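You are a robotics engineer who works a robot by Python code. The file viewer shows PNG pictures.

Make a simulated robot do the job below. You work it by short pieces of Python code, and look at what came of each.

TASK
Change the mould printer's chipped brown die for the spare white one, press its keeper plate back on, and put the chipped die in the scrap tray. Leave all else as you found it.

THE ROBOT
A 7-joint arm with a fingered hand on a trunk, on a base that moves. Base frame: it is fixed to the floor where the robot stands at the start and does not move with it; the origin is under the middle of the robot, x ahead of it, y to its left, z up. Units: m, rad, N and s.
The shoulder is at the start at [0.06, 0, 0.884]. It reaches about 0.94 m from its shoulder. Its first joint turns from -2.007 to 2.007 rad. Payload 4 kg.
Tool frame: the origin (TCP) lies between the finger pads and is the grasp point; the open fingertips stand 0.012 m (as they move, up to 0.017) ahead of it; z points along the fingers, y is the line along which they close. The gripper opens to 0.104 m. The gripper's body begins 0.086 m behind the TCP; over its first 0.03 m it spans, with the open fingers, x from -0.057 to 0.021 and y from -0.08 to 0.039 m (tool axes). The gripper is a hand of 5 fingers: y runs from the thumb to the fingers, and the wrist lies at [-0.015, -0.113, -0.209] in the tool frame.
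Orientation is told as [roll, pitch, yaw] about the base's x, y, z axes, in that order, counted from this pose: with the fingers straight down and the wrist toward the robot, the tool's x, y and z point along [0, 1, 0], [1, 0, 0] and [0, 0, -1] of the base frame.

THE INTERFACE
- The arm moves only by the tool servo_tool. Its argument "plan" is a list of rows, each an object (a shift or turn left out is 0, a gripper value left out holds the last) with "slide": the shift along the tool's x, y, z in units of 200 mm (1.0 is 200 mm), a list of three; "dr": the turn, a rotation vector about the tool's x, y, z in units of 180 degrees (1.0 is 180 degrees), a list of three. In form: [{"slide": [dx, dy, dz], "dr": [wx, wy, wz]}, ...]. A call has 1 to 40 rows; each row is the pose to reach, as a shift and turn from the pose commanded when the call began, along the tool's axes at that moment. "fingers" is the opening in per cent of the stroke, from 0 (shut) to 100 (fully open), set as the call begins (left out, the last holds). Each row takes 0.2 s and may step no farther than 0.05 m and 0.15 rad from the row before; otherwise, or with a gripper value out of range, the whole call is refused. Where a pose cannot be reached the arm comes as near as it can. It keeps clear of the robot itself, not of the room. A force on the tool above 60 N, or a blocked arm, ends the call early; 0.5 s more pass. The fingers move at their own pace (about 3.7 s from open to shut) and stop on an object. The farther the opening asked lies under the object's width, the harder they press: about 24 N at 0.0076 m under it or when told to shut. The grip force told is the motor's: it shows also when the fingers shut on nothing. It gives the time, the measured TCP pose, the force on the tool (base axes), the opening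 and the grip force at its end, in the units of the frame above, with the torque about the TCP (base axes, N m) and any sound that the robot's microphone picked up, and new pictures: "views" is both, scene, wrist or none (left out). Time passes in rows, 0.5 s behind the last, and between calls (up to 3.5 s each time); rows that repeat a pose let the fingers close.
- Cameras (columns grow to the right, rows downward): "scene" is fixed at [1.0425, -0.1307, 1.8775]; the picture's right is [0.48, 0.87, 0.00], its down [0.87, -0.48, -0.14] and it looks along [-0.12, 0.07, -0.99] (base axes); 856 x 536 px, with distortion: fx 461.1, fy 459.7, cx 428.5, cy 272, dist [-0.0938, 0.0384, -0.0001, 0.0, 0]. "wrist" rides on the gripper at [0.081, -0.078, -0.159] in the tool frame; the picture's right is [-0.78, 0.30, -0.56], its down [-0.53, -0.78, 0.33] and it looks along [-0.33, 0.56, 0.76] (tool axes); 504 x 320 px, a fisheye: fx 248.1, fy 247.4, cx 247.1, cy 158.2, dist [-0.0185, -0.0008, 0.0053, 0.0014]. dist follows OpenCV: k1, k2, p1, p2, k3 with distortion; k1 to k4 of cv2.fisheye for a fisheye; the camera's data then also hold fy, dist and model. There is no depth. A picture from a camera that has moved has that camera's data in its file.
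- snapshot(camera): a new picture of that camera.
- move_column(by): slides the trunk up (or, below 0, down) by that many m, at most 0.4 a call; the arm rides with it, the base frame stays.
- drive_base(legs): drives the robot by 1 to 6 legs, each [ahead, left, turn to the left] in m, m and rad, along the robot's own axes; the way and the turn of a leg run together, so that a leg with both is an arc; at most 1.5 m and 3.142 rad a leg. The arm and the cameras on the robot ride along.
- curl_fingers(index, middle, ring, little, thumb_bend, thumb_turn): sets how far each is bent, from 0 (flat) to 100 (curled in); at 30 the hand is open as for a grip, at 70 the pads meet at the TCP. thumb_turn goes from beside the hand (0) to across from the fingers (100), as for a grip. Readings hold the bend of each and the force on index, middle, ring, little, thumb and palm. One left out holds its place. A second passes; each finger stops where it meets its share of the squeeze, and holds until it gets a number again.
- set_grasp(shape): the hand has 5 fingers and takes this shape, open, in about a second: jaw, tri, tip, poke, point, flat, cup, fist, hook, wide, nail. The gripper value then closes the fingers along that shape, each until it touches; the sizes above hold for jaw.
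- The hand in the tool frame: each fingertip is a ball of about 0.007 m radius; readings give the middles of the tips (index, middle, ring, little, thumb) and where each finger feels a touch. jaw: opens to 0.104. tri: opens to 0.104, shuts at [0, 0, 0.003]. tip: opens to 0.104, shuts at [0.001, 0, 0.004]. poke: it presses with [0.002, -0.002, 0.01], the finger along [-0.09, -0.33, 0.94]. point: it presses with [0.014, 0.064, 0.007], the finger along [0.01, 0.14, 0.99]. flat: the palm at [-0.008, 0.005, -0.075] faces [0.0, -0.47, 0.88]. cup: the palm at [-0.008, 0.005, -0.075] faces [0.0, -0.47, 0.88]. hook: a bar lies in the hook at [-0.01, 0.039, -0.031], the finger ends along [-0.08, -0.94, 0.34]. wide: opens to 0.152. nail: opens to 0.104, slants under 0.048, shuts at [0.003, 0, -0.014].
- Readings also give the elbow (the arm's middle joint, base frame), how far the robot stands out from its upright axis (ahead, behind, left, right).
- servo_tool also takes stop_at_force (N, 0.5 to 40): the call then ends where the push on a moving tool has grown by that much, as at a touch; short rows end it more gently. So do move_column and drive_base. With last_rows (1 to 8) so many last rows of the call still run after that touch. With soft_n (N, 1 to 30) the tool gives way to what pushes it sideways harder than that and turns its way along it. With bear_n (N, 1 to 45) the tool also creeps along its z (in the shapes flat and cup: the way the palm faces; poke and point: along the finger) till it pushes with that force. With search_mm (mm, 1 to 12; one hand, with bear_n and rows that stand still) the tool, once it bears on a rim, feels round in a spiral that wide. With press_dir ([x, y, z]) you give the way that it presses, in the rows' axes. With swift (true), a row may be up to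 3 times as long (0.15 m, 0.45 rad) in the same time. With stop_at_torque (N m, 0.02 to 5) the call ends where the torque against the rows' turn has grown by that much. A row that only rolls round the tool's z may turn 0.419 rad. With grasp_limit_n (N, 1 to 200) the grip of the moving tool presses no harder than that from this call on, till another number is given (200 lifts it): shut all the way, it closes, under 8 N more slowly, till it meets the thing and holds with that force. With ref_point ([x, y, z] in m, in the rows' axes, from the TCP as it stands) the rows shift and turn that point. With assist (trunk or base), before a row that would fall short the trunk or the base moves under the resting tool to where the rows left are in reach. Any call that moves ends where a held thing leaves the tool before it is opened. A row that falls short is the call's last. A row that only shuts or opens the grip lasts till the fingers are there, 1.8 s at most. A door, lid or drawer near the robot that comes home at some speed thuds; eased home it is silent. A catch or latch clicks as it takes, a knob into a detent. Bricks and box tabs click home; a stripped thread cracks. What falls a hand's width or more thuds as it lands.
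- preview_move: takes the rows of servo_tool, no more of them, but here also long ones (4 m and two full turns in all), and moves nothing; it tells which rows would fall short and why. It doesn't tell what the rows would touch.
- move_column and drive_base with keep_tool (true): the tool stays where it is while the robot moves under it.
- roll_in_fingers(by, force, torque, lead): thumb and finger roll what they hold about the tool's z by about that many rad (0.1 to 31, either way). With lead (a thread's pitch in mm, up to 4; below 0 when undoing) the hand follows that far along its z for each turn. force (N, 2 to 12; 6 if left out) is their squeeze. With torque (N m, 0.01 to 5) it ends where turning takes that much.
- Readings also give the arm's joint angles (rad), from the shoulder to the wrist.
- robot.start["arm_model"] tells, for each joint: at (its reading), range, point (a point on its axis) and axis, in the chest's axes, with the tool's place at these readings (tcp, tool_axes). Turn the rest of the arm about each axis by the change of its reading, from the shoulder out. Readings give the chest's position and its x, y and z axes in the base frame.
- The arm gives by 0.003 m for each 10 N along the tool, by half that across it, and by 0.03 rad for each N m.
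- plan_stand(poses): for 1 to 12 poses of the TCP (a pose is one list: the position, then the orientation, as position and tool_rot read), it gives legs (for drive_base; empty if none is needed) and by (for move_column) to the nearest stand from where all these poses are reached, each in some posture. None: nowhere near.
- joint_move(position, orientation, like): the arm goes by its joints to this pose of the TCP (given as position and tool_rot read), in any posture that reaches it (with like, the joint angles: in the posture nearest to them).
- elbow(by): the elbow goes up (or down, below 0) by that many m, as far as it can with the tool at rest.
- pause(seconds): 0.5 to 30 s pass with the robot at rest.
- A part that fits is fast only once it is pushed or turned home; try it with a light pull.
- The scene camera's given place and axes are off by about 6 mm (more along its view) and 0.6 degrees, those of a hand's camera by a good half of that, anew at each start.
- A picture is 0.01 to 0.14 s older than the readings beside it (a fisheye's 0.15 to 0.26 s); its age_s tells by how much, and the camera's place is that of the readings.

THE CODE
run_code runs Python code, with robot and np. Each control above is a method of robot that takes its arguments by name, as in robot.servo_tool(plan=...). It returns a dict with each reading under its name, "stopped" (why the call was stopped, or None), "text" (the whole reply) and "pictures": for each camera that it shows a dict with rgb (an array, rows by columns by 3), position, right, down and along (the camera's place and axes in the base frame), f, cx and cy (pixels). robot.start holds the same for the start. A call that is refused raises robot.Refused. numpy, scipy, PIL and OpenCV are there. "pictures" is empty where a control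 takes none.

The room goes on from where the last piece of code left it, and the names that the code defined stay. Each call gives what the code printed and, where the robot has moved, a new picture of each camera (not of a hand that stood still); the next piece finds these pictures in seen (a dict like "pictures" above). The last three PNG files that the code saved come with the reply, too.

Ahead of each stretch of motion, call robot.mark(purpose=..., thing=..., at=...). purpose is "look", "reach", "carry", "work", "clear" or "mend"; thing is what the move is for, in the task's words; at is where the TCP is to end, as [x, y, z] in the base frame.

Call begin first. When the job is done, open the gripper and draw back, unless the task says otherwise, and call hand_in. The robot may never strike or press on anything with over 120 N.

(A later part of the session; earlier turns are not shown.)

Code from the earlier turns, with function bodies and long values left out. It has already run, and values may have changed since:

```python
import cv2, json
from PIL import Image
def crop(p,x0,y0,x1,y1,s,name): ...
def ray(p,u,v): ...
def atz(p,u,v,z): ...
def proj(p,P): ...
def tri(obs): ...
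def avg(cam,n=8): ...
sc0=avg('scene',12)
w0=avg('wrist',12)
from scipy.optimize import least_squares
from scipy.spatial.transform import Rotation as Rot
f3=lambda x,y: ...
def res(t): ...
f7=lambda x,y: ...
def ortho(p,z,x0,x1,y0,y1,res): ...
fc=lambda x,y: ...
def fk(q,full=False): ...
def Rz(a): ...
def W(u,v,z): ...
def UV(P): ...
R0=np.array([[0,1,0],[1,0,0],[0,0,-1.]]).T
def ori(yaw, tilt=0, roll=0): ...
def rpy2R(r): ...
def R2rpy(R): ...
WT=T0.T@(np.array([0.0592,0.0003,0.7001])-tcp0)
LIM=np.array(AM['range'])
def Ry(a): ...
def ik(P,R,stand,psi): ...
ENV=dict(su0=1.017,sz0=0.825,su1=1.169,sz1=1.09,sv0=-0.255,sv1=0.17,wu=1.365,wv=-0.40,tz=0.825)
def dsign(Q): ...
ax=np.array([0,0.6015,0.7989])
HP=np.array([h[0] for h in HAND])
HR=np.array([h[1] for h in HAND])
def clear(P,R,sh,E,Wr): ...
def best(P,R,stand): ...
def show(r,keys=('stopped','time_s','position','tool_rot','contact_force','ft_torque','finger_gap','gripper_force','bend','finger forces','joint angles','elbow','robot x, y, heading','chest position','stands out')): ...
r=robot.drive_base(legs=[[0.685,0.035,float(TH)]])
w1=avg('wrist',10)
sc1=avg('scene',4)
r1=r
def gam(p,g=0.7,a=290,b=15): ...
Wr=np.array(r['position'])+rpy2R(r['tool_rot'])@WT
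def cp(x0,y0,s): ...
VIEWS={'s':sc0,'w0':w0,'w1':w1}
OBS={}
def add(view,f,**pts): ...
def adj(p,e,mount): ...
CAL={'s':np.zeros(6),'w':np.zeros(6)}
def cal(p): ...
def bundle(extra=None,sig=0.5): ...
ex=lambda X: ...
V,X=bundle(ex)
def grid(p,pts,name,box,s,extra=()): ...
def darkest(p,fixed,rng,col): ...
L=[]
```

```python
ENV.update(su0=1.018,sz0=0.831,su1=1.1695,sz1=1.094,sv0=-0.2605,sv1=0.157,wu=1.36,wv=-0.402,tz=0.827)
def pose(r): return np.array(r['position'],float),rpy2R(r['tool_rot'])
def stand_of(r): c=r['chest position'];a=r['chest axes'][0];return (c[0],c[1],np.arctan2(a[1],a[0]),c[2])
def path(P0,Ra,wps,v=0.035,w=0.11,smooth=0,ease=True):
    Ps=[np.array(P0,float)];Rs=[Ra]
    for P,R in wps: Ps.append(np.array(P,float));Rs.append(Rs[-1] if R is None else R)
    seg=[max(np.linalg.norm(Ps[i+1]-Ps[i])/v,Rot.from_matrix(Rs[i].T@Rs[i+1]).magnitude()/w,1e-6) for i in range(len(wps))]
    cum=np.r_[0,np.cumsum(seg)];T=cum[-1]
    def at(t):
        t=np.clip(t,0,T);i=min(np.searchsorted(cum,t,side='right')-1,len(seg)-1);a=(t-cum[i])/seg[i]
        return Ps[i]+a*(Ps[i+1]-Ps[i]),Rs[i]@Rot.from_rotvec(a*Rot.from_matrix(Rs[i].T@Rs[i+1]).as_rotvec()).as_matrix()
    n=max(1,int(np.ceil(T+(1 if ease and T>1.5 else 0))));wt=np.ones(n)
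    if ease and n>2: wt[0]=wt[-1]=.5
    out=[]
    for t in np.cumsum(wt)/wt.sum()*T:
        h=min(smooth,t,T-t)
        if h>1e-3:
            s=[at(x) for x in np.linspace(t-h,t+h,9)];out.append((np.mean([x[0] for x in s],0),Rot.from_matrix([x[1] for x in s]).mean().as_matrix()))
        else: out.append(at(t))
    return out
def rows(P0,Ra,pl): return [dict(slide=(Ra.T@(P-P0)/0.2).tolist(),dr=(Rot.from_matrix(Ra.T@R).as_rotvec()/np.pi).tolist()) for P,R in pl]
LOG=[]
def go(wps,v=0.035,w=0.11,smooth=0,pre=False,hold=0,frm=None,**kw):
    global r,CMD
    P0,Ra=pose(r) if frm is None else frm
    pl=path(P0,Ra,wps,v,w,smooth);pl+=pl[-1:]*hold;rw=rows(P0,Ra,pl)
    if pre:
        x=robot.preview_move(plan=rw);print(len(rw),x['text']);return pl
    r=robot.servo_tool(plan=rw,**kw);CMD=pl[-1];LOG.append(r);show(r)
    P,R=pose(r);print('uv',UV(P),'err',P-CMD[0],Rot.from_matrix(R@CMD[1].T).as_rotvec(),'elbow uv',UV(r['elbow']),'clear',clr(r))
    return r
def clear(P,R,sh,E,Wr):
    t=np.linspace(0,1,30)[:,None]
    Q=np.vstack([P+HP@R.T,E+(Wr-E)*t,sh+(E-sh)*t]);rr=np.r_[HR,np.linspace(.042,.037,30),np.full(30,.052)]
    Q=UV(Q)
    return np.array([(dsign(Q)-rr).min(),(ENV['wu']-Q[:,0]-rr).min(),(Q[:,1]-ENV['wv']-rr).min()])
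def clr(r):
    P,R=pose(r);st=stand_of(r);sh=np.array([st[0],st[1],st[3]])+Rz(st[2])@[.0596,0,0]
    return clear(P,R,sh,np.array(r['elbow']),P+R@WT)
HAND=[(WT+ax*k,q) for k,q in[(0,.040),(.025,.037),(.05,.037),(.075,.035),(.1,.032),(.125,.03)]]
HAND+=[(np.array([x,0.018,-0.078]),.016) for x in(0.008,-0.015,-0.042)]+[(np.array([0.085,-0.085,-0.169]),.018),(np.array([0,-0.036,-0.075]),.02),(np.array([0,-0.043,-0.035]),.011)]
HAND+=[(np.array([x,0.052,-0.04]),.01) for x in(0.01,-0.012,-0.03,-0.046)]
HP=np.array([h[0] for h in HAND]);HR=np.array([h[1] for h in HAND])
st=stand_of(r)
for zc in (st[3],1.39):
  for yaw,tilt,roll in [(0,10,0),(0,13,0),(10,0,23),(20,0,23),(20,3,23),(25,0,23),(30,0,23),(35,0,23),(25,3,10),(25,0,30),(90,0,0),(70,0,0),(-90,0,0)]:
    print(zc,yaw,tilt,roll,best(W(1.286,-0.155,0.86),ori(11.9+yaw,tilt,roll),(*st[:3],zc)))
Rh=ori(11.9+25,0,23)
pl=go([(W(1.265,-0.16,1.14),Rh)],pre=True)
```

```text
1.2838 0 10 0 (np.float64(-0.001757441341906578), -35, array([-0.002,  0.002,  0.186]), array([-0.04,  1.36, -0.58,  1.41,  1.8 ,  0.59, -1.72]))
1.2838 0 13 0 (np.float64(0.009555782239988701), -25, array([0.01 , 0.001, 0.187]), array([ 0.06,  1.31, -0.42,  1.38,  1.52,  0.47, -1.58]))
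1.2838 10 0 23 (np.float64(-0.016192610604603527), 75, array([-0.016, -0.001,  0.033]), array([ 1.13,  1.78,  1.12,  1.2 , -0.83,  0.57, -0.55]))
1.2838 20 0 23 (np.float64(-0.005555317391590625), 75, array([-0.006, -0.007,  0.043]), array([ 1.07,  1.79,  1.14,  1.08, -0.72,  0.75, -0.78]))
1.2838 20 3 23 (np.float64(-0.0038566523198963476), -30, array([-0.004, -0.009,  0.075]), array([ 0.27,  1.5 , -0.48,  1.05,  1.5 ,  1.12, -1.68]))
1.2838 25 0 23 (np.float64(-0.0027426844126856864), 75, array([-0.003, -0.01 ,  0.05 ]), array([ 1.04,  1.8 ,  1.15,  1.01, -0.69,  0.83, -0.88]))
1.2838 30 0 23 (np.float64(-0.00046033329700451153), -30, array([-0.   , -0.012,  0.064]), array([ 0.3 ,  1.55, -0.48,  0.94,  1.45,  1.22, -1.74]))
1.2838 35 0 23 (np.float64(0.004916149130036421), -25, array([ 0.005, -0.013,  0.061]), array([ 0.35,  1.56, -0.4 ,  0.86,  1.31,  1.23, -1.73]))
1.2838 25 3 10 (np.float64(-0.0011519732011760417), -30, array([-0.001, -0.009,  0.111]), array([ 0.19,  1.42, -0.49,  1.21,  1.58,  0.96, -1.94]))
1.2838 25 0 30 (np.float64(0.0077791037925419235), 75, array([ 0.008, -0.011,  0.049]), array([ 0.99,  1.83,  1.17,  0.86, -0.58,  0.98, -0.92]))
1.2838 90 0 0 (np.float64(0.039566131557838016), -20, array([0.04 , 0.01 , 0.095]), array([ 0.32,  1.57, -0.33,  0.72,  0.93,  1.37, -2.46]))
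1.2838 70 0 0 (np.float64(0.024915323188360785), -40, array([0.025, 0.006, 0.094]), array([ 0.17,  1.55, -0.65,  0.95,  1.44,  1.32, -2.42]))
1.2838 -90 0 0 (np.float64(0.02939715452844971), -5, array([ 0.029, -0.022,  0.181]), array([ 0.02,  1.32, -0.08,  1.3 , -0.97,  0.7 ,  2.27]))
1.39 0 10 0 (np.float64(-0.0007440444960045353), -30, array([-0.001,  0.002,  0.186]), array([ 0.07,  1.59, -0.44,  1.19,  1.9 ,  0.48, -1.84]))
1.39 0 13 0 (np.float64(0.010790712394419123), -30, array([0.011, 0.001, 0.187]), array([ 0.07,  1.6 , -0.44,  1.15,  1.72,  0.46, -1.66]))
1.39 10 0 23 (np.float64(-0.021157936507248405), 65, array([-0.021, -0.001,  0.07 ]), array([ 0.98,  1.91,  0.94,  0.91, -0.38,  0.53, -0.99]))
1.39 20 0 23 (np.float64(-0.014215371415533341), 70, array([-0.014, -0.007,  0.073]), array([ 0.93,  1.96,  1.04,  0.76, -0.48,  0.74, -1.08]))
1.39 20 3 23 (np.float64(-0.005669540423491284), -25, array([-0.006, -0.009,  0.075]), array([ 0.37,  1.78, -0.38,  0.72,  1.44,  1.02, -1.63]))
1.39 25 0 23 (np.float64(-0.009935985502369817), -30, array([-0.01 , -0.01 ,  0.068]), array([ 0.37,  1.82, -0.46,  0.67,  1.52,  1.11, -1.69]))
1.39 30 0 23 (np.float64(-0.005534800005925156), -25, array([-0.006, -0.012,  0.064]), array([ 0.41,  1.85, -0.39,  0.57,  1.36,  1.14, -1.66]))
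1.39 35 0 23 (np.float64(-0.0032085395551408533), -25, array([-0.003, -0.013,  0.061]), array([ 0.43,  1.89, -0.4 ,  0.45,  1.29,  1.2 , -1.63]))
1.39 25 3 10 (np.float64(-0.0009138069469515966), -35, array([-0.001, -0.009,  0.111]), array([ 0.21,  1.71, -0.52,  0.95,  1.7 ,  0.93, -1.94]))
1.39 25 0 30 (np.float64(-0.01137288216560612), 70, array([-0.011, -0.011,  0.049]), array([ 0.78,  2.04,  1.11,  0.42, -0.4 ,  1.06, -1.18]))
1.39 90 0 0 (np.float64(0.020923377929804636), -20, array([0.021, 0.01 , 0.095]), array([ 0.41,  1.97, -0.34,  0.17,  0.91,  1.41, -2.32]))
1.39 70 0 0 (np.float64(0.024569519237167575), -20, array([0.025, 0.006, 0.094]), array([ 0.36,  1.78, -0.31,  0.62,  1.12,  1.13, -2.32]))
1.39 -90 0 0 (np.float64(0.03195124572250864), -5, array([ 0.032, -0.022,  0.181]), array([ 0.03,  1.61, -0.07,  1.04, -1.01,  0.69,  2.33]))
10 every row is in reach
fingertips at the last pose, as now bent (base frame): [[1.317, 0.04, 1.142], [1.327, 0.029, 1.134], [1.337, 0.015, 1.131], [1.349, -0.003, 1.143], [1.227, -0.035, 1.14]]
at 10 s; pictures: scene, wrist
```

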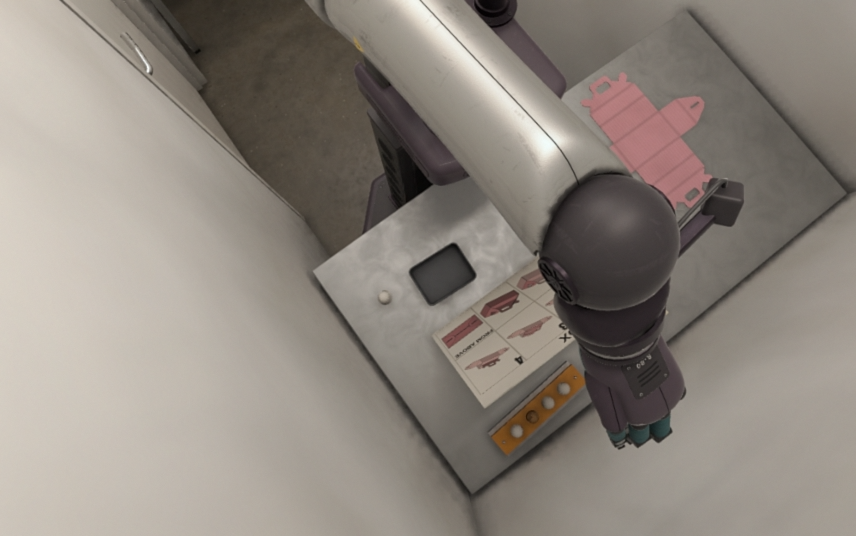

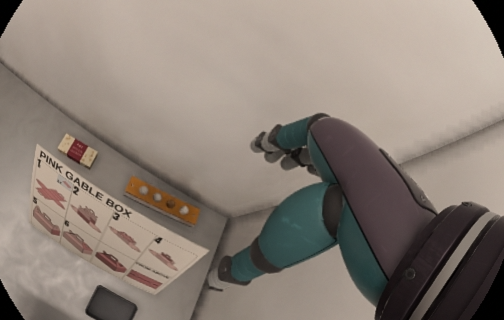

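```python
Rh=ori(11.9+8,10,0)
robot.mark(purpose='reach',thing='keeper plate',at=W(1.262,-0.16,1.03).tolist())
go([(W(1.258,-0.16,1.2),Rh),(W(1.262,-0.16,1.03),Rh)],v=0.03,smooth=2,fingers=66)
print(r['fingertips'])
w2=avg('wrist',10);sc2=avg('scene',4);r2=r
crop(gam(w2),0,0,504,320,3,'a.png')
```

```text
stopped: None | time_s: 13.9 | position: [1.2724, 0.0001, 1.0322] | tool_rot: [0.003, 0.173, 0.345] | contact_force: [-0.5, 0.7, 0.9] | ft_torque: [0.02, -0.02, 0.0] | finger_gap: 0.069 | gripper_force: 0.0 | bend: [44.0, 44.0, 43.0, 43.0, 44.0, 99.0] | finger forces: [0.1, 0.0, 0.0, 0.0, 0.1, 0.1] | joint angles: [1.007, 1.052, 0.897, 1.63, -1.002, 0.49, 0.058] | elbow: [0.9341, -0.1441, 1.456] | robot x, y, heading: [0.6841, 0.0821, 0.135] | chest position: [0.6848, 0.0787, 1.2837] | stands out: [0.652, 0.276, 0.276, 0.335]
  * joints allow a turn about the tool's z of [3.316, -2.094]
uv [ 1.2624 -0.1594  1.0322] err [0.0003 0.0007 0.0022] [ 0.0033 -0.0004 -0.0028] elbow uv [ 0.9087 -0.26    1.456 ] clear [0.0498 0.0209 0.09  ]
[[0.0057, 0.0415, 0.0043], [-0.0116, 0.041, 0.0044], [-0.0271, 0.042, 0.0005], [-0.0416, 0.0439, -0.0126], [-0.0003, -0.0419, 0.0033]]
at 14 s; pictures: scene, wrist, a.png
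```

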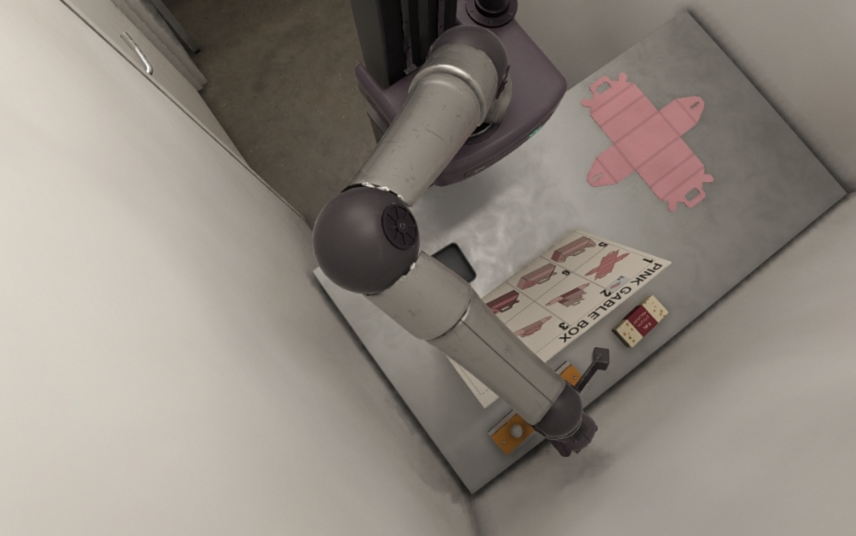

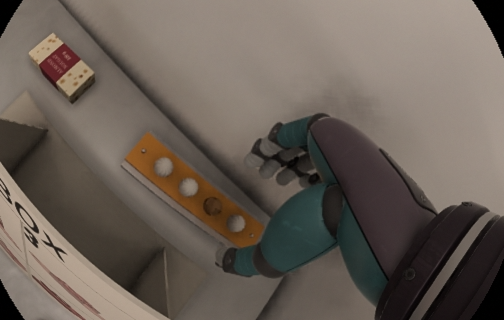

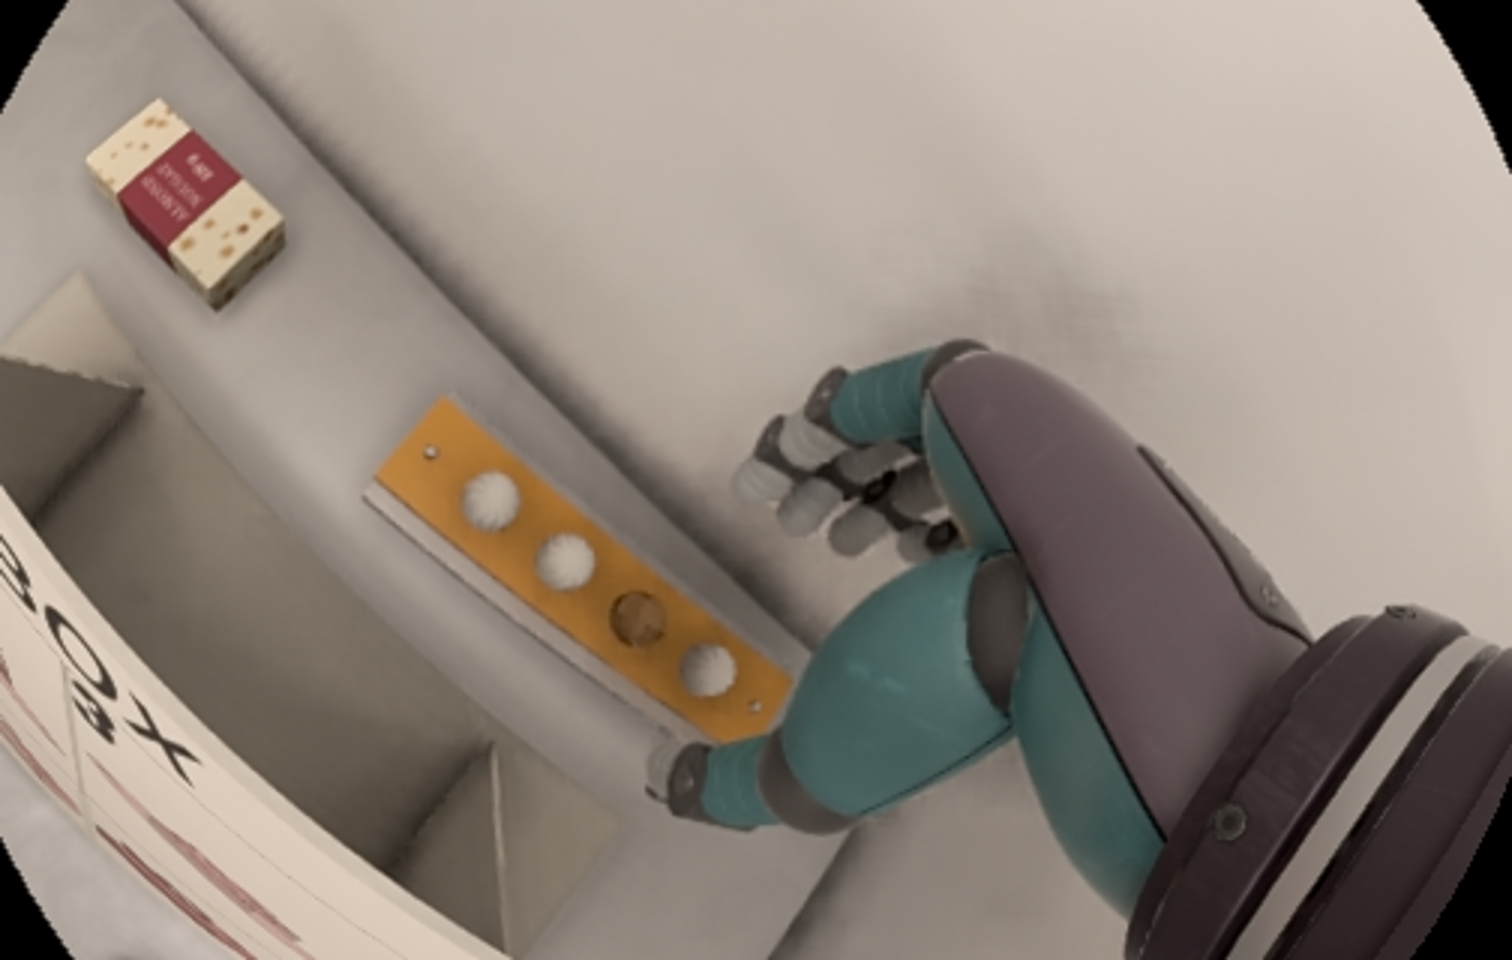

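```python
crop(gam(w2),110,120,290,260,8,'a.png')
crop(gam(w2),0,20,120,150,8,'b.png')
crop(gam(sc0),600,285,680,360,10,'c.png')
```

```text
at 14 s; pictures: a.png, b.png, c.png
```

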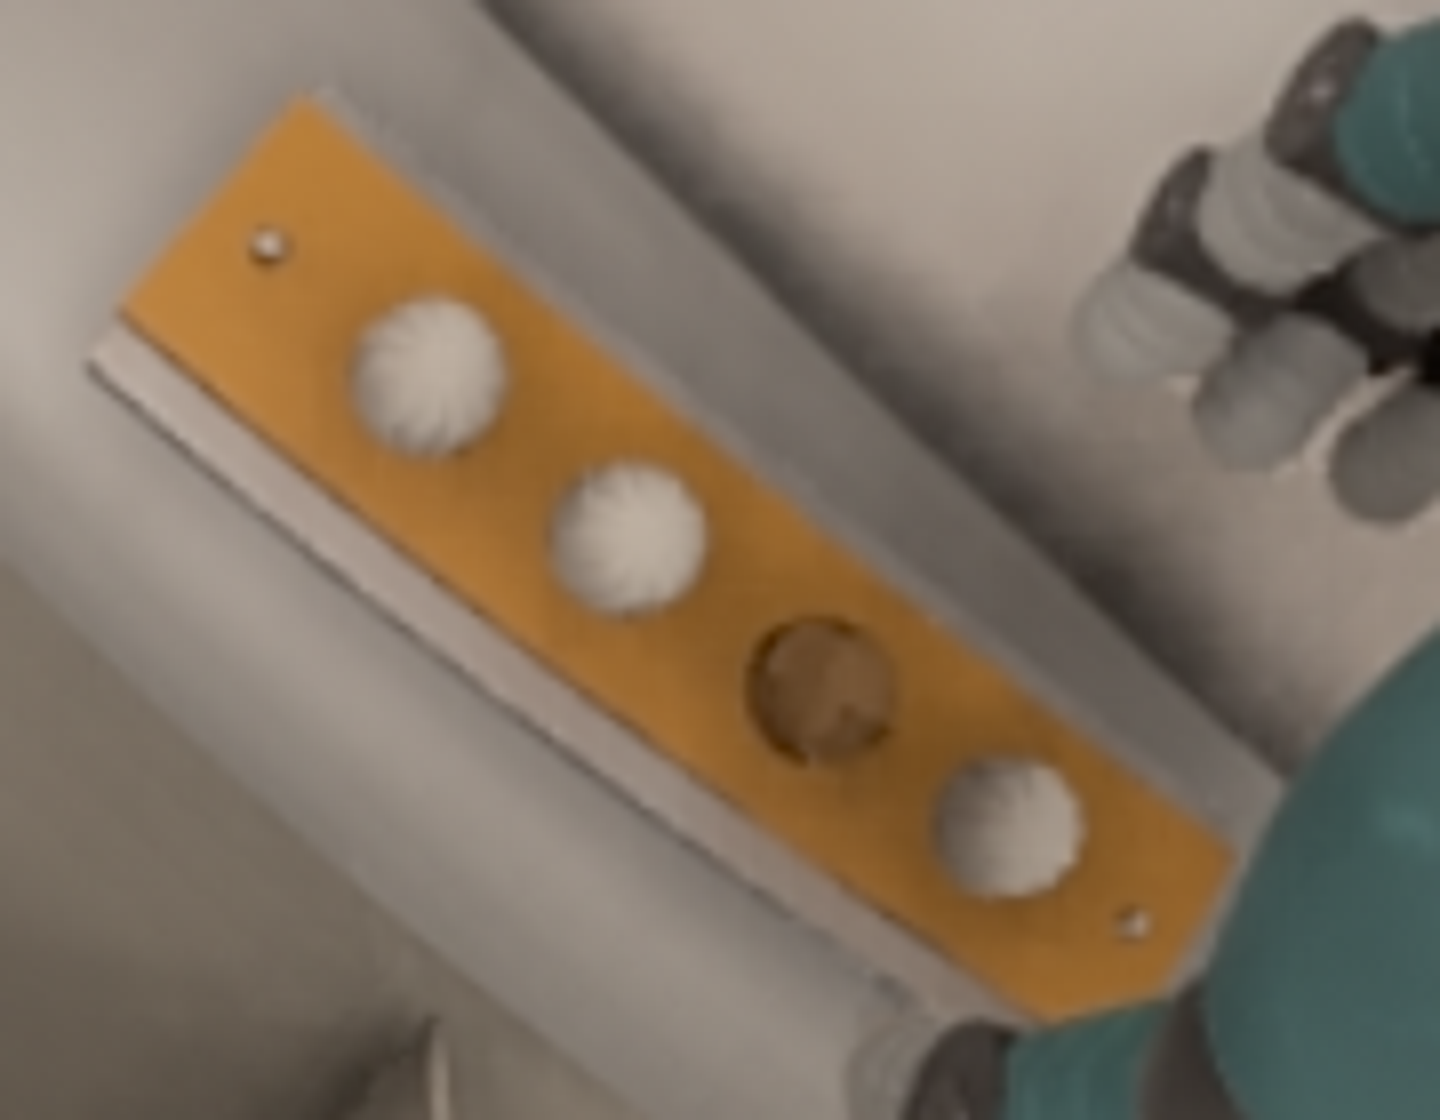

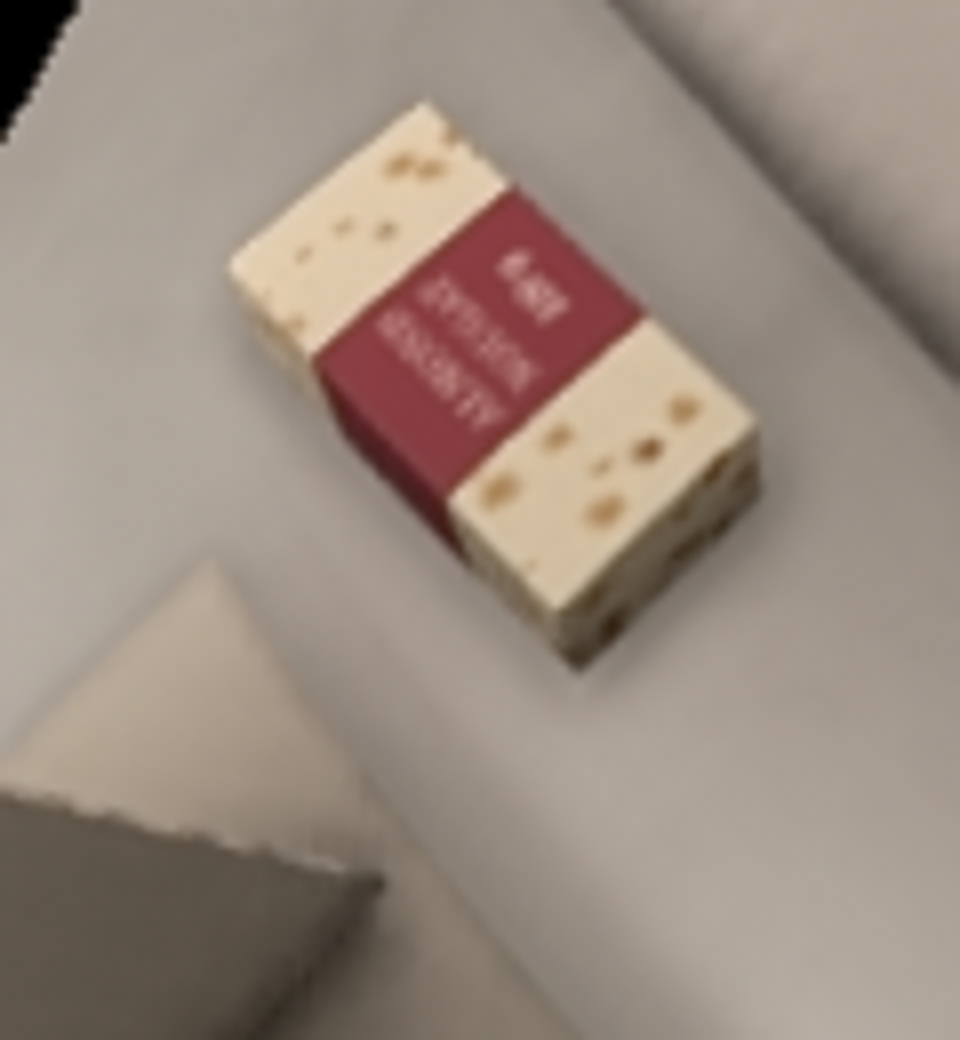

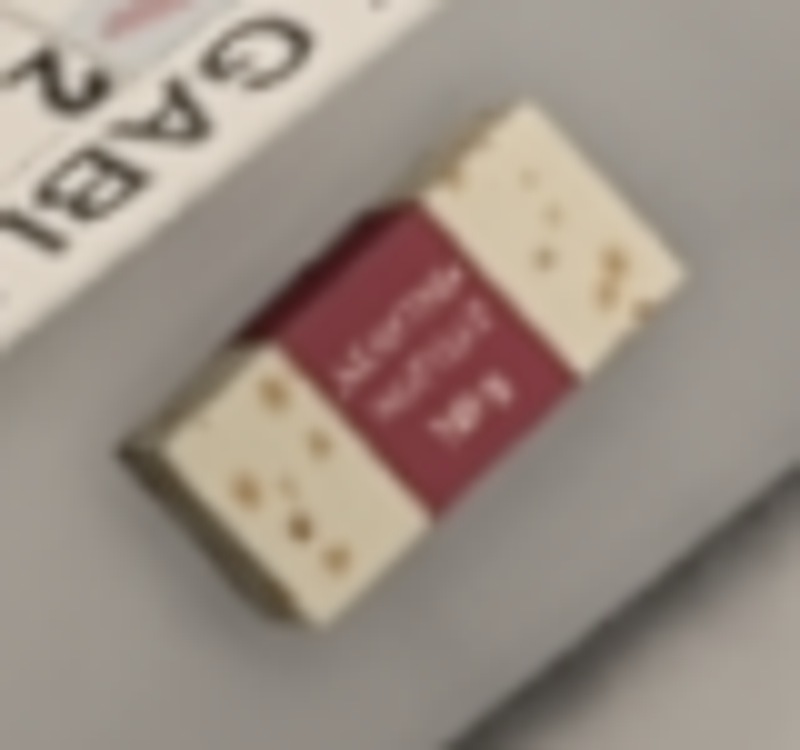

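```python
VIEWS['w2']=w2
add('w2',cp(110,120,8),pNL=(119,307),pFL=(305,92),pFR=(1240,850),pinR=(1131,922),pinL=(268,246))
add('w2',cp(0,20,8),nFL=(427,98),nNL=(227,267),nFR=(757,418),nNR=(553,612),nB=(578,673),n1=(648,450),n2=(684,409),n3=(604,511),n4=(386,231),n5=(513,185),n6=(646,314))
add('s',cp(600,285,10),nFL=(690,273),nNL=(527,96),nFR=(318,632),nNR=(163,445),nB=(115,455),n1=(301,527),n2=(336,558),n3=(246,491),n4=(544,259),n5=(583,378),n6=(437,520))
V,X=bundle(ex)
PC=(X['pNR']+X['pNL']+X['pFL']+X['pFR'])/4;d=X['pNL']+X['pFL']-X['pNR']-X['pFR'];PY=np.arctan2(-d[0],d[1]);print(PC,np.degrees(PY))
def PL(P): return (np.array(P)-[PC[0],PC[1],0])@Rz(PY)
def LP(a,b,z): return Rz(PY)@np.array([a,b,z])+[PC[0],PC[1],0]
for k in('pNR','pNL','pFL','pFR','pinL','pinR'):print(k,PL(X[k]))
def profile(p,z,b0,b1,a0=-.05,a1=.09):
    A=np.arange(a0,a1,.00025);B=np.linspace(b0,b1,60)
    P=np.array([LP(a,b,z) for a in A for b in B]);uv=proj(p,P).astype(np.float32).reshape(len(A),len(B),2)
    return A,cv2.remap(p['f64'].astype(np.float32),uv[...,0],uv[...,1],cv2.INTER_CUBIC).mean(1)
def plotprof(lst,name):
    im=np.full((300*len(lst),1200,3),255,np.uint8)
    for i,(A,C) in enumerate(lst):
        xs=((A-A[0])/(A[-1]-A[0])*1199).astype(int)
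        for a in np.arange(np.ceil(A[0]/.005)*.005,A[-1],.005):
            x=int((a-A[0])/(A[-1]-A[0])*1199);cv2.line(im,(x,300*i),(x,300*i+299),(220,220,220));cv2.putText(im,'%d'%round(a*1000),(x,300*i+295),0,.35,(0,0,0))
        for c,col in enumerate([(255,0,0),(0,160,0),(0,0,255)]): cv2.polylines(im,[np.stack([xs,(300*i+285-C[:,c]/C.max()*280).astype(int)],1)],False,col)
    Image.fromarray(im).save(name)
plotprof([profile(V[v],PC[2],0.0,0.11) for v in('s','w1','w2')],'a.png')
for v in('s','w1','w2'):print(PL(V[v]['position']))
```

```text
cost 7.689721656393055 {'s': array([-0.0006,  0.0008, -0.0011, -0.0064, -0.0074, -0.0023]), 'w': array([ 0.0005, -0.0006,  0.0002, -0.0034,  0.0028,  0.0005])} [0.0023 0.0023 0.0034 0.0029 0.0028 0.003 ]
sBR [ 1.0435 -0.135   0.8336] uv [ 1.0184 -0.2648  0.8336] sd [0.0029 0.0029 0.005 ] {'s': 0.2, 'w1': 0.2, 'w0': 0.1}
sBL [0.9896 0.2764 0.8337] uv [1.0164 0.1502 0.8337] sd [0.0029 0.0034 0.0051] {'s': 0.7, 'w1': 0.8}
sTL [1.1377 0.2977 1.0955] uv [1.166  0.1528 1.0955] sd [0.0026 0.0039 0.0056] {'s': 0.3, 'w1': 0.4}
sTR [ 1.1933 -0.1147  1.0955] uv [ 1.1695 -0.2633  1.0955] sd [0.0026 0.0026 0.0055] {'s': 0.1, 'w1': 0.2}
tFR [ 1.3932 -0.2237  0.8301] uv [ 1.3542 -0.3966  0.8301] sd [0.0036 0.0033 0.0068] {'s': 0.3, 'w1': 0.5, 'w0': 0.0}
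nFL [1.2606 0.3592 0.8558] uv [1.2957 0.1984 0.8558] sd [0.0029 0.0039 0.0053] {'s': 0.2, 'w1': 0.1, 'w2': 0.1}
nNL [1.2079 0.347  0.8555] uv [1.2419 0.1929 0.8555] sd [0.0028 0.0037 0.0051] {'s': 0.2, 'w1': 0.2, 'w2': 0.0}
nFR [1.2843 0.2403 0.8616] uv [1.3043 0.0774 0.8616] sd [0.0031 0.0039 0.0069] {'s': 0.5, 'w1': 0.4, 'w2': 0.2}
pNR [ 1.2994 -0.1273  0.8552] uv [ 1.2732 -0.2891  0.8552] sd [0.0031 0.003  0.0049] {'s': 0.1, 'w1': 0.2}
pNL [1.2502 0.1053 0.8552] uv [ 1.2536 -0.0523  0.8552] sd [0.0027 0.0027 0.0049] {'s': 0.4, 'w1': 0.2, 'w2': 0.1}
pFL [1.3009 0.116  0.8552] uv [ 1.3052 -0.048   0.8552] sd [0.0029 0.0028 0.0049] {'s': 0.2, 'w1': 0.2, 'w2': 0.1}
pFR [ 1.3512 -0.117   0.8552] uv [ 1.3259 -0.2854  0.8552] sd [0.0031 0.003  0.0049] {'s': 0.1, 'w1': 0.2, 'w2': 0.0}
pinR [ 1.3222 -0.1084  0.8555] uv [ 1.2982 -0.2733  0.8555] sd [0.0031 0.003  0.005 ] {'s': 0.1, 'w1': 0.4, 'w2': 0.1}
pinL [1.2792 0.0983 0.8508] uv [ 1.2815 -0.0628  0.8508] sd [0.0035 0.003  0.0104] {'s': 0.1, 'w1': 0.2, 'w2': 0.2}
nNR [1.2331 0.2321 0.8557] uv [1.2524 0.0757 0.8557] sd [0.0029 0.005  0.0098] {'w2': 0.1, 's': 0.1}
nB [1.2334 0.2287 0.8339] uv [1.2523 0.0723 0.8339] sd [0.003  0.0054 0.0113] {'w2': 0.2, 's': 0.2}
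n1 [1.2641 0.2497 0.8572] uv [1.2854 0.0893 0.8572] sd [0.0032 0.0052 0.0095] {'w2': 0.0, 's': 0.0}
n2 [1.2737 0.2524 0.8589] uv [1.2953 0.0908 0.8589] sd [0.0033 0.0052 0.0093] {'w2': 0.1, 's': 0.1}
n3 [1.2504 0.2417 0.8603] uv [1.2708 0.0831 0.8603] sd [0.0031 0.0051 0.0096] {'w2': 0.0, 's': 0.0}
n4 [1.2402 0.3298 0.8583] uv [1.2718 0.1718 0.8583] sd [0.0029 0.0045 0.0063] {'w2': 0.0, 's': 0.0}
n5 [1.2676 0.3239 0.8573] uv [1.2982 0.1625 0.8573] sd [0.003  0.0046 0.0066] {'w2': 0.0, 's': 0.0}
n6 [1.2779 0.2779 0.8566] uv [1.3027 0.1155 0.8566] sd [0.0032 0.0049 0.008 ] {'w2': 0.1, 's': 0.1}
[ 1.3005 -0.0057  0.8552] 12.063452359849428
pNR [-0.0264 -0.1186  0.8552]
pNL [-0.0259  0.1191  0.8552]
pFL [0.0259 0.119  0.8552]
pFR [ 0.0264 -0.1194  0.8552]
pinL [0.001  0.1062 0.8508]
pinR [-0.0002 -0.105   0.8555]
[-0.2781 -0.0693  1.8785]
[-0.207   0.1288  1.5741]
[-0.0859  0.0845  1.2007]
at 14 s; pictures: a.png
```

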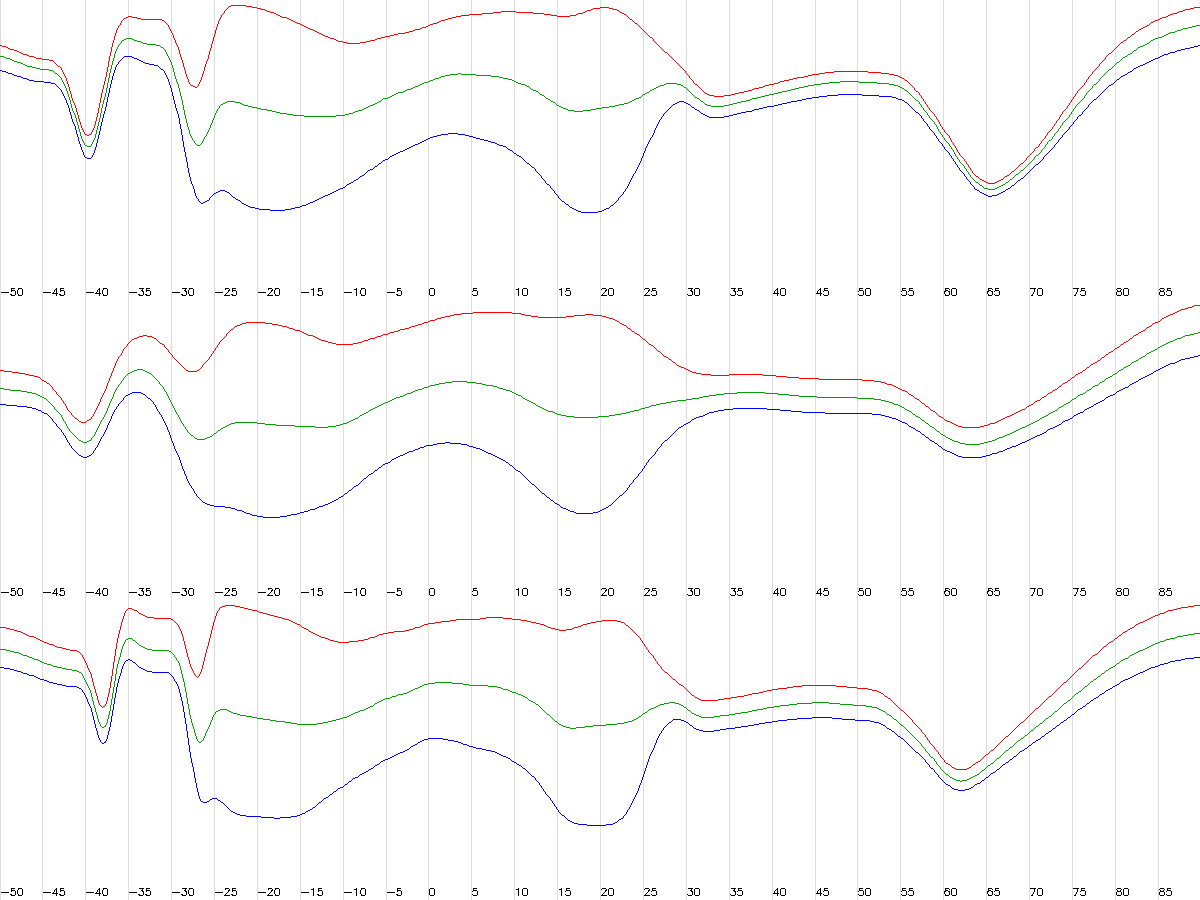

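```python
P,R=pose(r2);cw=V['w2']
def toolray(p,rr,u,v):
    P,R=pose(rr);o,d=ray(p,u,v);return R.T@(o-P),R.T@d
for n,uv,x in[('tip',(253,159.5),0.0057),('dip',(260,148),0.0075),('pip',(279,133),0.009),('mcp',(320,128),0.011),('ttip',(222,252),0),('tip2',(229,258),0),('tmcp',(265,260),0)]:
    o,d=toolray(cw,r2,*uv);print(n,o+d*(x-o[0])/d[0])
tips=np.array(r2['fingertips'])
def circ(c,rad,p,n=40):
    d=c-p['position'];d/=np.linalg.norm(d);a=np.cross(d,[0.3,0.1,1]);a/=np.linalg.norm(a);b=np.cross(d,a)
    return [c+rad*(a*np.cos(t)+b*np.sin(t)) for t in np.linspace(0,2*np.pi,n)]
grid(cw,np.vstack([circ(P+R@t,0.007,cw) for t in tips]),'a.png',(200,105,350,290),6)
x=robot.preview_move(plan=[dict(slide=[0,0,0.1])]);print({k:v for k,v in x.items() if k!='pictures'})
def jac(q):
    tcp,T,pts,axs=fk(q,True);return tcp,T,np.vstack([np.cross(axs,tcp-pts).T,axs.T]),pts
def sim(q,st,pl,wt=np.ones(7)):
    q=np.array(q,float);Rc=Rz(st[2]);c=np.array([st[0],st[1],st[3]]);out=[]
    for P,R in pl:
        for it in range(12):
            tcp,T,J,pts=jac(q);e=np.r_[Rc.T@(P-c)-tcp,Rot.from_matrix(Rc.T@R@T.T).as_rotvec()]
            Jw=J*wt;q=np.clip(q+wt*(Jw.T@np.linalg.solve(Jw@Jw.T+1e-5*np.eye(6),e))*(.5 if it<4 else 1),LIM[:,0],LIM[:,1])
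        out.append((q.copy(),c+Rc@pts[3],np.linalg.norm(e)))
    return out
pl=path(*pose(r1),[(W(1.258,-0.16,1.2),Rh),(W(1.262,-0.16,1.03),Rh)],0.03,.11,2)
print(sim(r1['joint angles'],stand_of(r1),pl)[-1],r2['joint angles'],r2['elbow'])
crop(gam(w2,.7,500,200),230,180,504,320,5,'b.png')
```

```text
tip [ 0.0057  0.038  -0.0015]
dip [ 0.0075  0.0453 -0.0104]
pip [ 0.009   0.0473 -0.0355]
mcp [ 0.011  0.024 -0.082]
ttip [ 0.     -0.0417  0.0064]
tip2 [ 0.     -0.0465 -0.0069]
tmcp [ 0.     -0.0478 -0.0472]
{'stopped': None, 'text': 'every row is in reach\nfingertips at the last pose, as now bent (base frame): [[1.304, 0.018, 1.001], [1.31, 0.002, 1.001], [1.317, -0.013, 1.005], [1.326, -0.025, 1.017], [1.229, -0.016, 1.016]]', 'every row is in reach': '', 'fingertips at the last pose, as now bent (base frame)': [[1.304, 0.018, 1.001], [1.31, 0.002, 1.001], [1.317, -0.013, 1.005], [1.326, -0.025, 1.017], [1.229, -0.016, 1.016]]}
(array([ 0.9951,  1.0527,  0.8844,  1.6251, -0.9918,  0.4857,  0.0473]), array([ 0.94  , -0.145 ,  1.4574]), np.float64(5.87295883216911e-16)) [1.007, 1.052, 0.897, 1.63, -1.002, 0.49, 0.058] [0.9341, -0.1441, 1.456]
at 14 s; pictures: scene, wrist, a.png, b.png
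```

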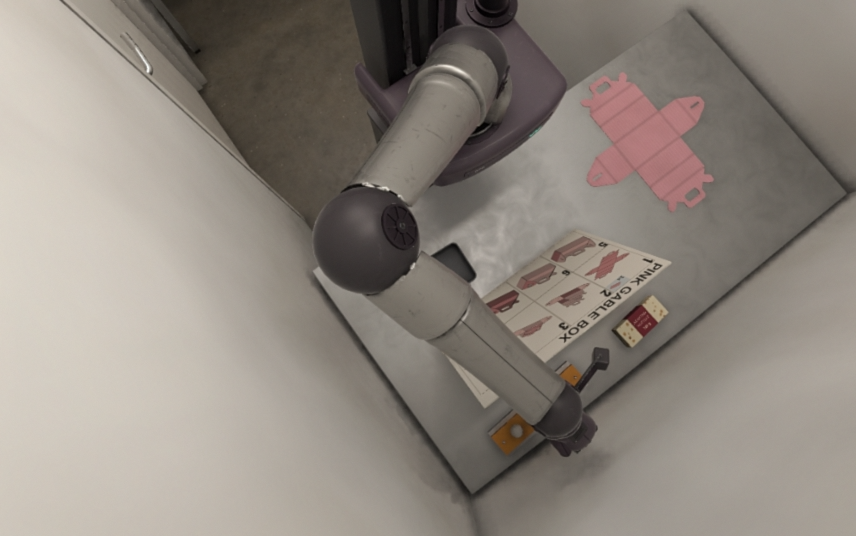

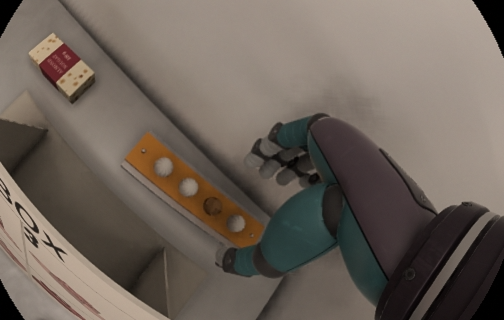

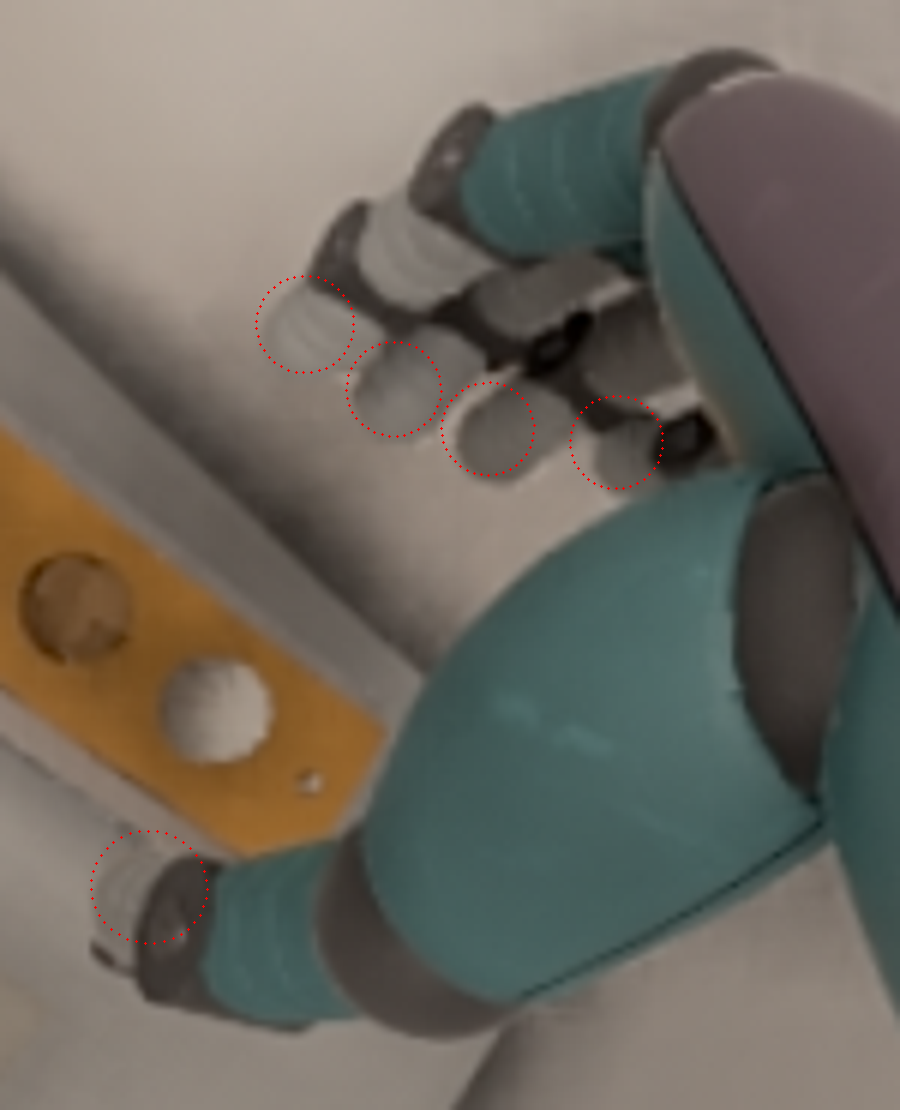

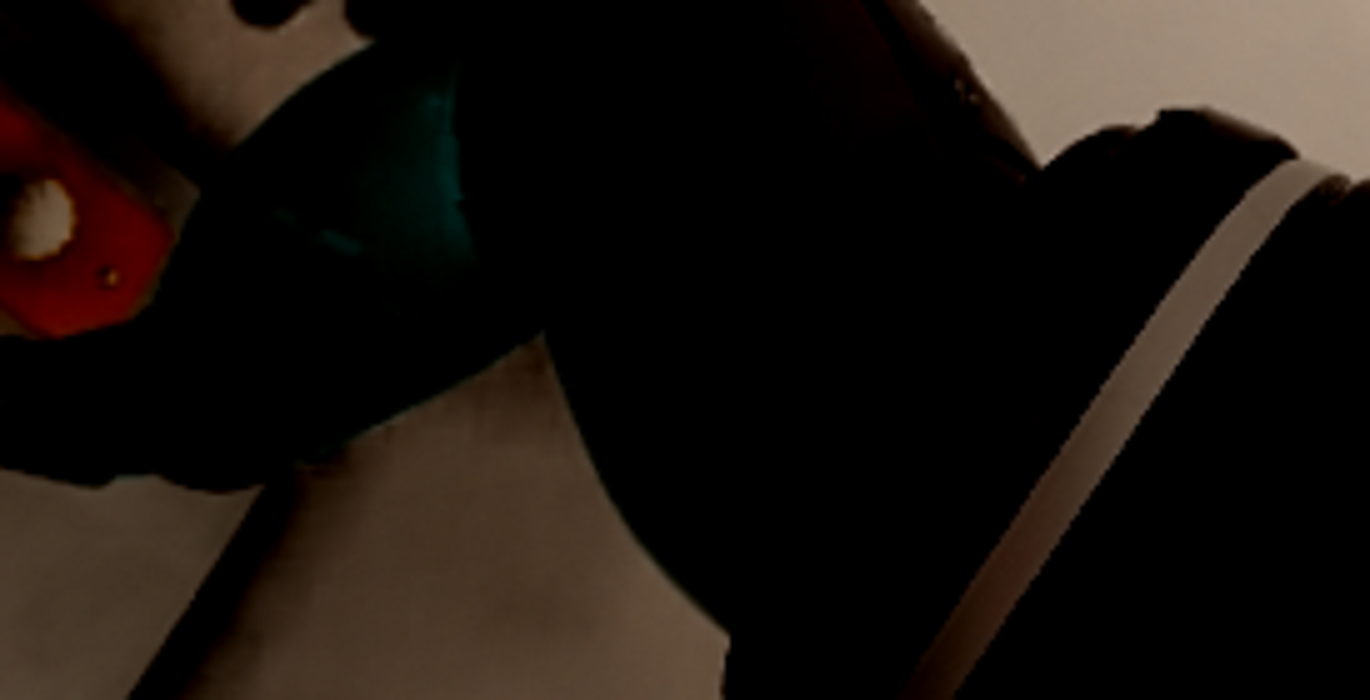

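```python
ENV.update(su0=1.018,sz0=0.833,su1=1.1715,sz1=1.0955,sv0=-0.264,sv1=0.153,wu=1.362,wv=-0.405,tz=0.831)
TX=np.array([0.0057,-0.0113,-0.0273,-0.042,0]);TZ=np.array([0.0042,0.0044,0.0003,-0.0124,0.0032])
def sethand(ys):
    global HP,HR
    H=[(WT+ax*k,q) for k,q in[(0,.040),(.025,.037),(.05,.037),(.075,.035),(.1,.032),(.125,.03)]]
    H+=[(np.array([x,y,z]),.013) for x,y,z in[(0.011,.025,-.083),(-.01,.027,-.08),(-.028,.023,-.083),(-.045,.017,-.086)]]
    H+=[(np.array([0.085,-0.085,-0.169]),.018),(np.array([0,-0.036,-0.075]),.02),(np.array([0,-0.048+.4*(ys[4]+.042),-0.047]),.012)]
    for i,(x,y0,z) in enumerate([(.009,.049,-.035),(-.011,.059,-.035),(-.028,.056,-.038),(-.045,.046,-.05)]): H.append((np.array([x,y0+.42*(ys[i]-.042),z]),.0095))
    for i in range(5): H.append((np.array([TX[i],ys[i],TZ[i]]),.0075))
    HP=np.array([h[0] for h in H]);HR=np.array([h[1] for h in H])
def grip(rho,psi,yt,s=0,zc=0.852,hw=0.033):
    # plate-frame pose with thumb and ring tip level
    def f(x):
        R=Rz(np.radians(psi))@Ry(x[0])@Rot.from_rotvec([np.radians(rho),0,0]).as_matrix()@R0
        d=R@(np.array([TX[2],x[1],TZ[2]])-[0,yt,TZ[4]]);return R,[d[0]-2*hw,d[2]]
    x=least_squares(lambda x:f(x)[1],[0,0.03]).x;R=f(x)[0]
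    p=np.array([-hw,s,zc])-R@[0,yt,TZ[4]]
    ys=[(hw-p[0]-R[0,0]*TX[i]-R[0,2]*TZ[i])/R[0,1] for i in range(4)]+[yt]
    tp=np.array([p+R@[TX[i],ys[i],TZ[i]] for i in range(5)])
    return LP(*p),Rz(PY)@R,np.array(ys),tp,np.degrees(x[0])
st=stand_of(r)
sethand([.0415,.041,.042,.044,-.042]);P,R=pose(r)
print('ahead model',(((P+HP@R.T)-[st[0],st[1],0])@Rz(st[2])[:,0]+HR).max())
for rho in(22,26,30,34):
  for psi in(15,21):
    for yt in(-.03,-.018):
        P,R,ys,tp,tl=grip(rho,psi,yt);sethand(ys)
        b=best(P,R,st)
        print(rho,psi,yt,'tilt %.1f'%tl,'ys',ys.round(3),'along',tp[:4,1].round(3),'h',(tp[:4,2]-.852).round(4),'wr',UV(P+R@WT).round(3),b and b[1:3])
```

```text
ahead model 0.6480748696071424
22 15 -0.03 tilt -7.1 ys [ 0.041  0.035  0.031  0.027 -0.03 ] along [ 0.024  0.007 -0.01  -0.029] h [ 0.0099  0.0028 -0.      0.0057] wr [ 1.188 -0.296  1.032] (70, array([-0.003,  0.009,  0.033]))
22 15 -0.018 tilt -7.1 ys [ 0.053  0.047  0.043  0.039 -0.018] along [ 0.024  0.007 -0.01  -0.029] h [ 0.0099  0.0028 -0.      0.0057] wr [ 1.177 -0.3    1.03 ] (70, array([0.001, 0.016, 0.029]))
22 21 -0.03 tilt -7.1 ys [ 0.044  0.037  0.03   0.024 -0.03 ] along [ 0.031  0.015 -0.003 -0.023] h [ 0.0104  0.003  -0.      0.0054] wr [ 1.201 -0.302  1.031] (70, array([0.002, 0.009, 0.039]))
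22 21 -0.018 tilt -7.1 ys [ 0.056  0.049  0.042  0.036 -0.018] along [ 0.031  0.015 -0.003 -0.023] h [ 0.0104  0.003  -0.      0.0054] wr [ 1.191 -0.307  1.03 ] (70, array([0.007, 0.015, 0.034]))
26 15 -0.03 tilt -8.8 ys [ 0.041  0.036  0.031  0.026 -0.03 ] along [ 0.023  0.008 -0.009 -0.028] h [ 0.0124  0.004  -0.      0.0043] wr [ 1.189 -0.309  1.021] (70, array([0.009, 0.009, 0.036]))
26 15 -0.018 tilt -8.8 ys [ 0.053  0.048  0.043  0.038 -0.018] along [ 0.023  0.008 -0.009 -0.028] h [ 0.0124  0.004  -0.      0.0043] wr [ 1.178 -0.313  1.02 ] (45, array([0.01 , 0.016, 0.049]))
26 21 -0.03 tilt -8.9 ys [ 0.044  0.037  0.03   0.024 -0.03 ] along [ 0.031  0.015 -0.002 -0.022] h [ 0.013   0.0043 -0.      0.0039] wr [ 1.203 -0.316  1.021] (70, array([0.013, 0.008, 0.043]))
26 21 -0.018 tilt -8.9 ys [ 0.056  0.049  0.042  0.036 -0.018] along [ 0.031  0.015 -0.002 -0.022] h [ 0.013   0.0043 -0.      0.0039] wr [ 1.193 -0.321  1.019] (40, array([0.013, 0.015, 0.044]))
30 15 -0.03 tilt -10.4 ys [ 0.041  0.036  0.031  0.026 -0.03 ] along [ 0.023  0.008 -0.008 -0.028] h [ 0.0148  0.0053 -0.      0.0028] wr [ 1.19  -0.322  1.01 ] (70, array([0.019, 0.009, 0.039]))
30 15 -0.018 tilt -10.4 ys [ 0.053  0.048  0.043  0.038 -0.018] along [ 0.023  0.008 -0.008 -0.028] h [ 0.0148  0.0053 -0.      0.0028] wr [ 1.179 -0.326  1.008] (20, array([0.011, 0.016, 0.039]))
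30 21 -0.03 tilt -10.5 ys [ 0.044  0.037  0.03   0.023 -0.03 ] along [ 0.031  0.015 -0.002 -0.022] h [ 0.0155  0.0057 -0.      0.0024] wr [ 1.206 -0.329  1.01 ] (70, array([0.022, 0.008, 0.036]))
30 21 -0.018 tilt -10.5 ys [ 0.056  0.049  0.042  0.035 -0.018] along [ 0.031  0.015 -0.002 -0.022] h [ 0.0155  0.0057 -0.      0.0024] wr [ 1.195 -0.334  1.008] (25, array([0.016, 0.014, 0.031]))
34 15 -0.03 tilt -12.0 ys [ 0.042  0.036  0.03   0.026 -0.03 ] along [ 0.023  0.009 -0.007 -0.027] h [ 0.0172  0.0066 -0.      0.0013] wr [ 1.192 -0.334  0.999] (40, array([0.022, 0.009, 0.031]))
34 15 -0.018 tilt -12.0 ys [ 0.054  0.048  0.042  0.038 -0.018] along [ 0.023  0.009 -0.007 -0.027] h [ 0.0172  0.0066 -0.      0.0013] wr [ 1.18  -0.338  0.996] (10, array([0.014, 0.016, 0.027]))
34 21 -0.03 tilt -12.1 ys [ 0.045  0.037  0.03   0.023 -0.03 ] along [ 0.031  0.016 -0.001 -0.021] h [ 0.018   0.007  -0.      0.0008] wr [ 1.209 -0.34   0.998] (50, array([0.025, 0.008, 0.025]))
34 21 -0.018 tilt -12.1 ys [ 0.057  0.049  0.042  0.035 -0.018] along [ 0.031  0.016 -0.001 -0.021] h [ 0.018   0.007  -0.      0.0008] wr [ 1.198 -0.346  0.996] (20, array([0.019, 0.014, 0.019]))
at 14 s; pictures: none, as the robot has not moved
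```

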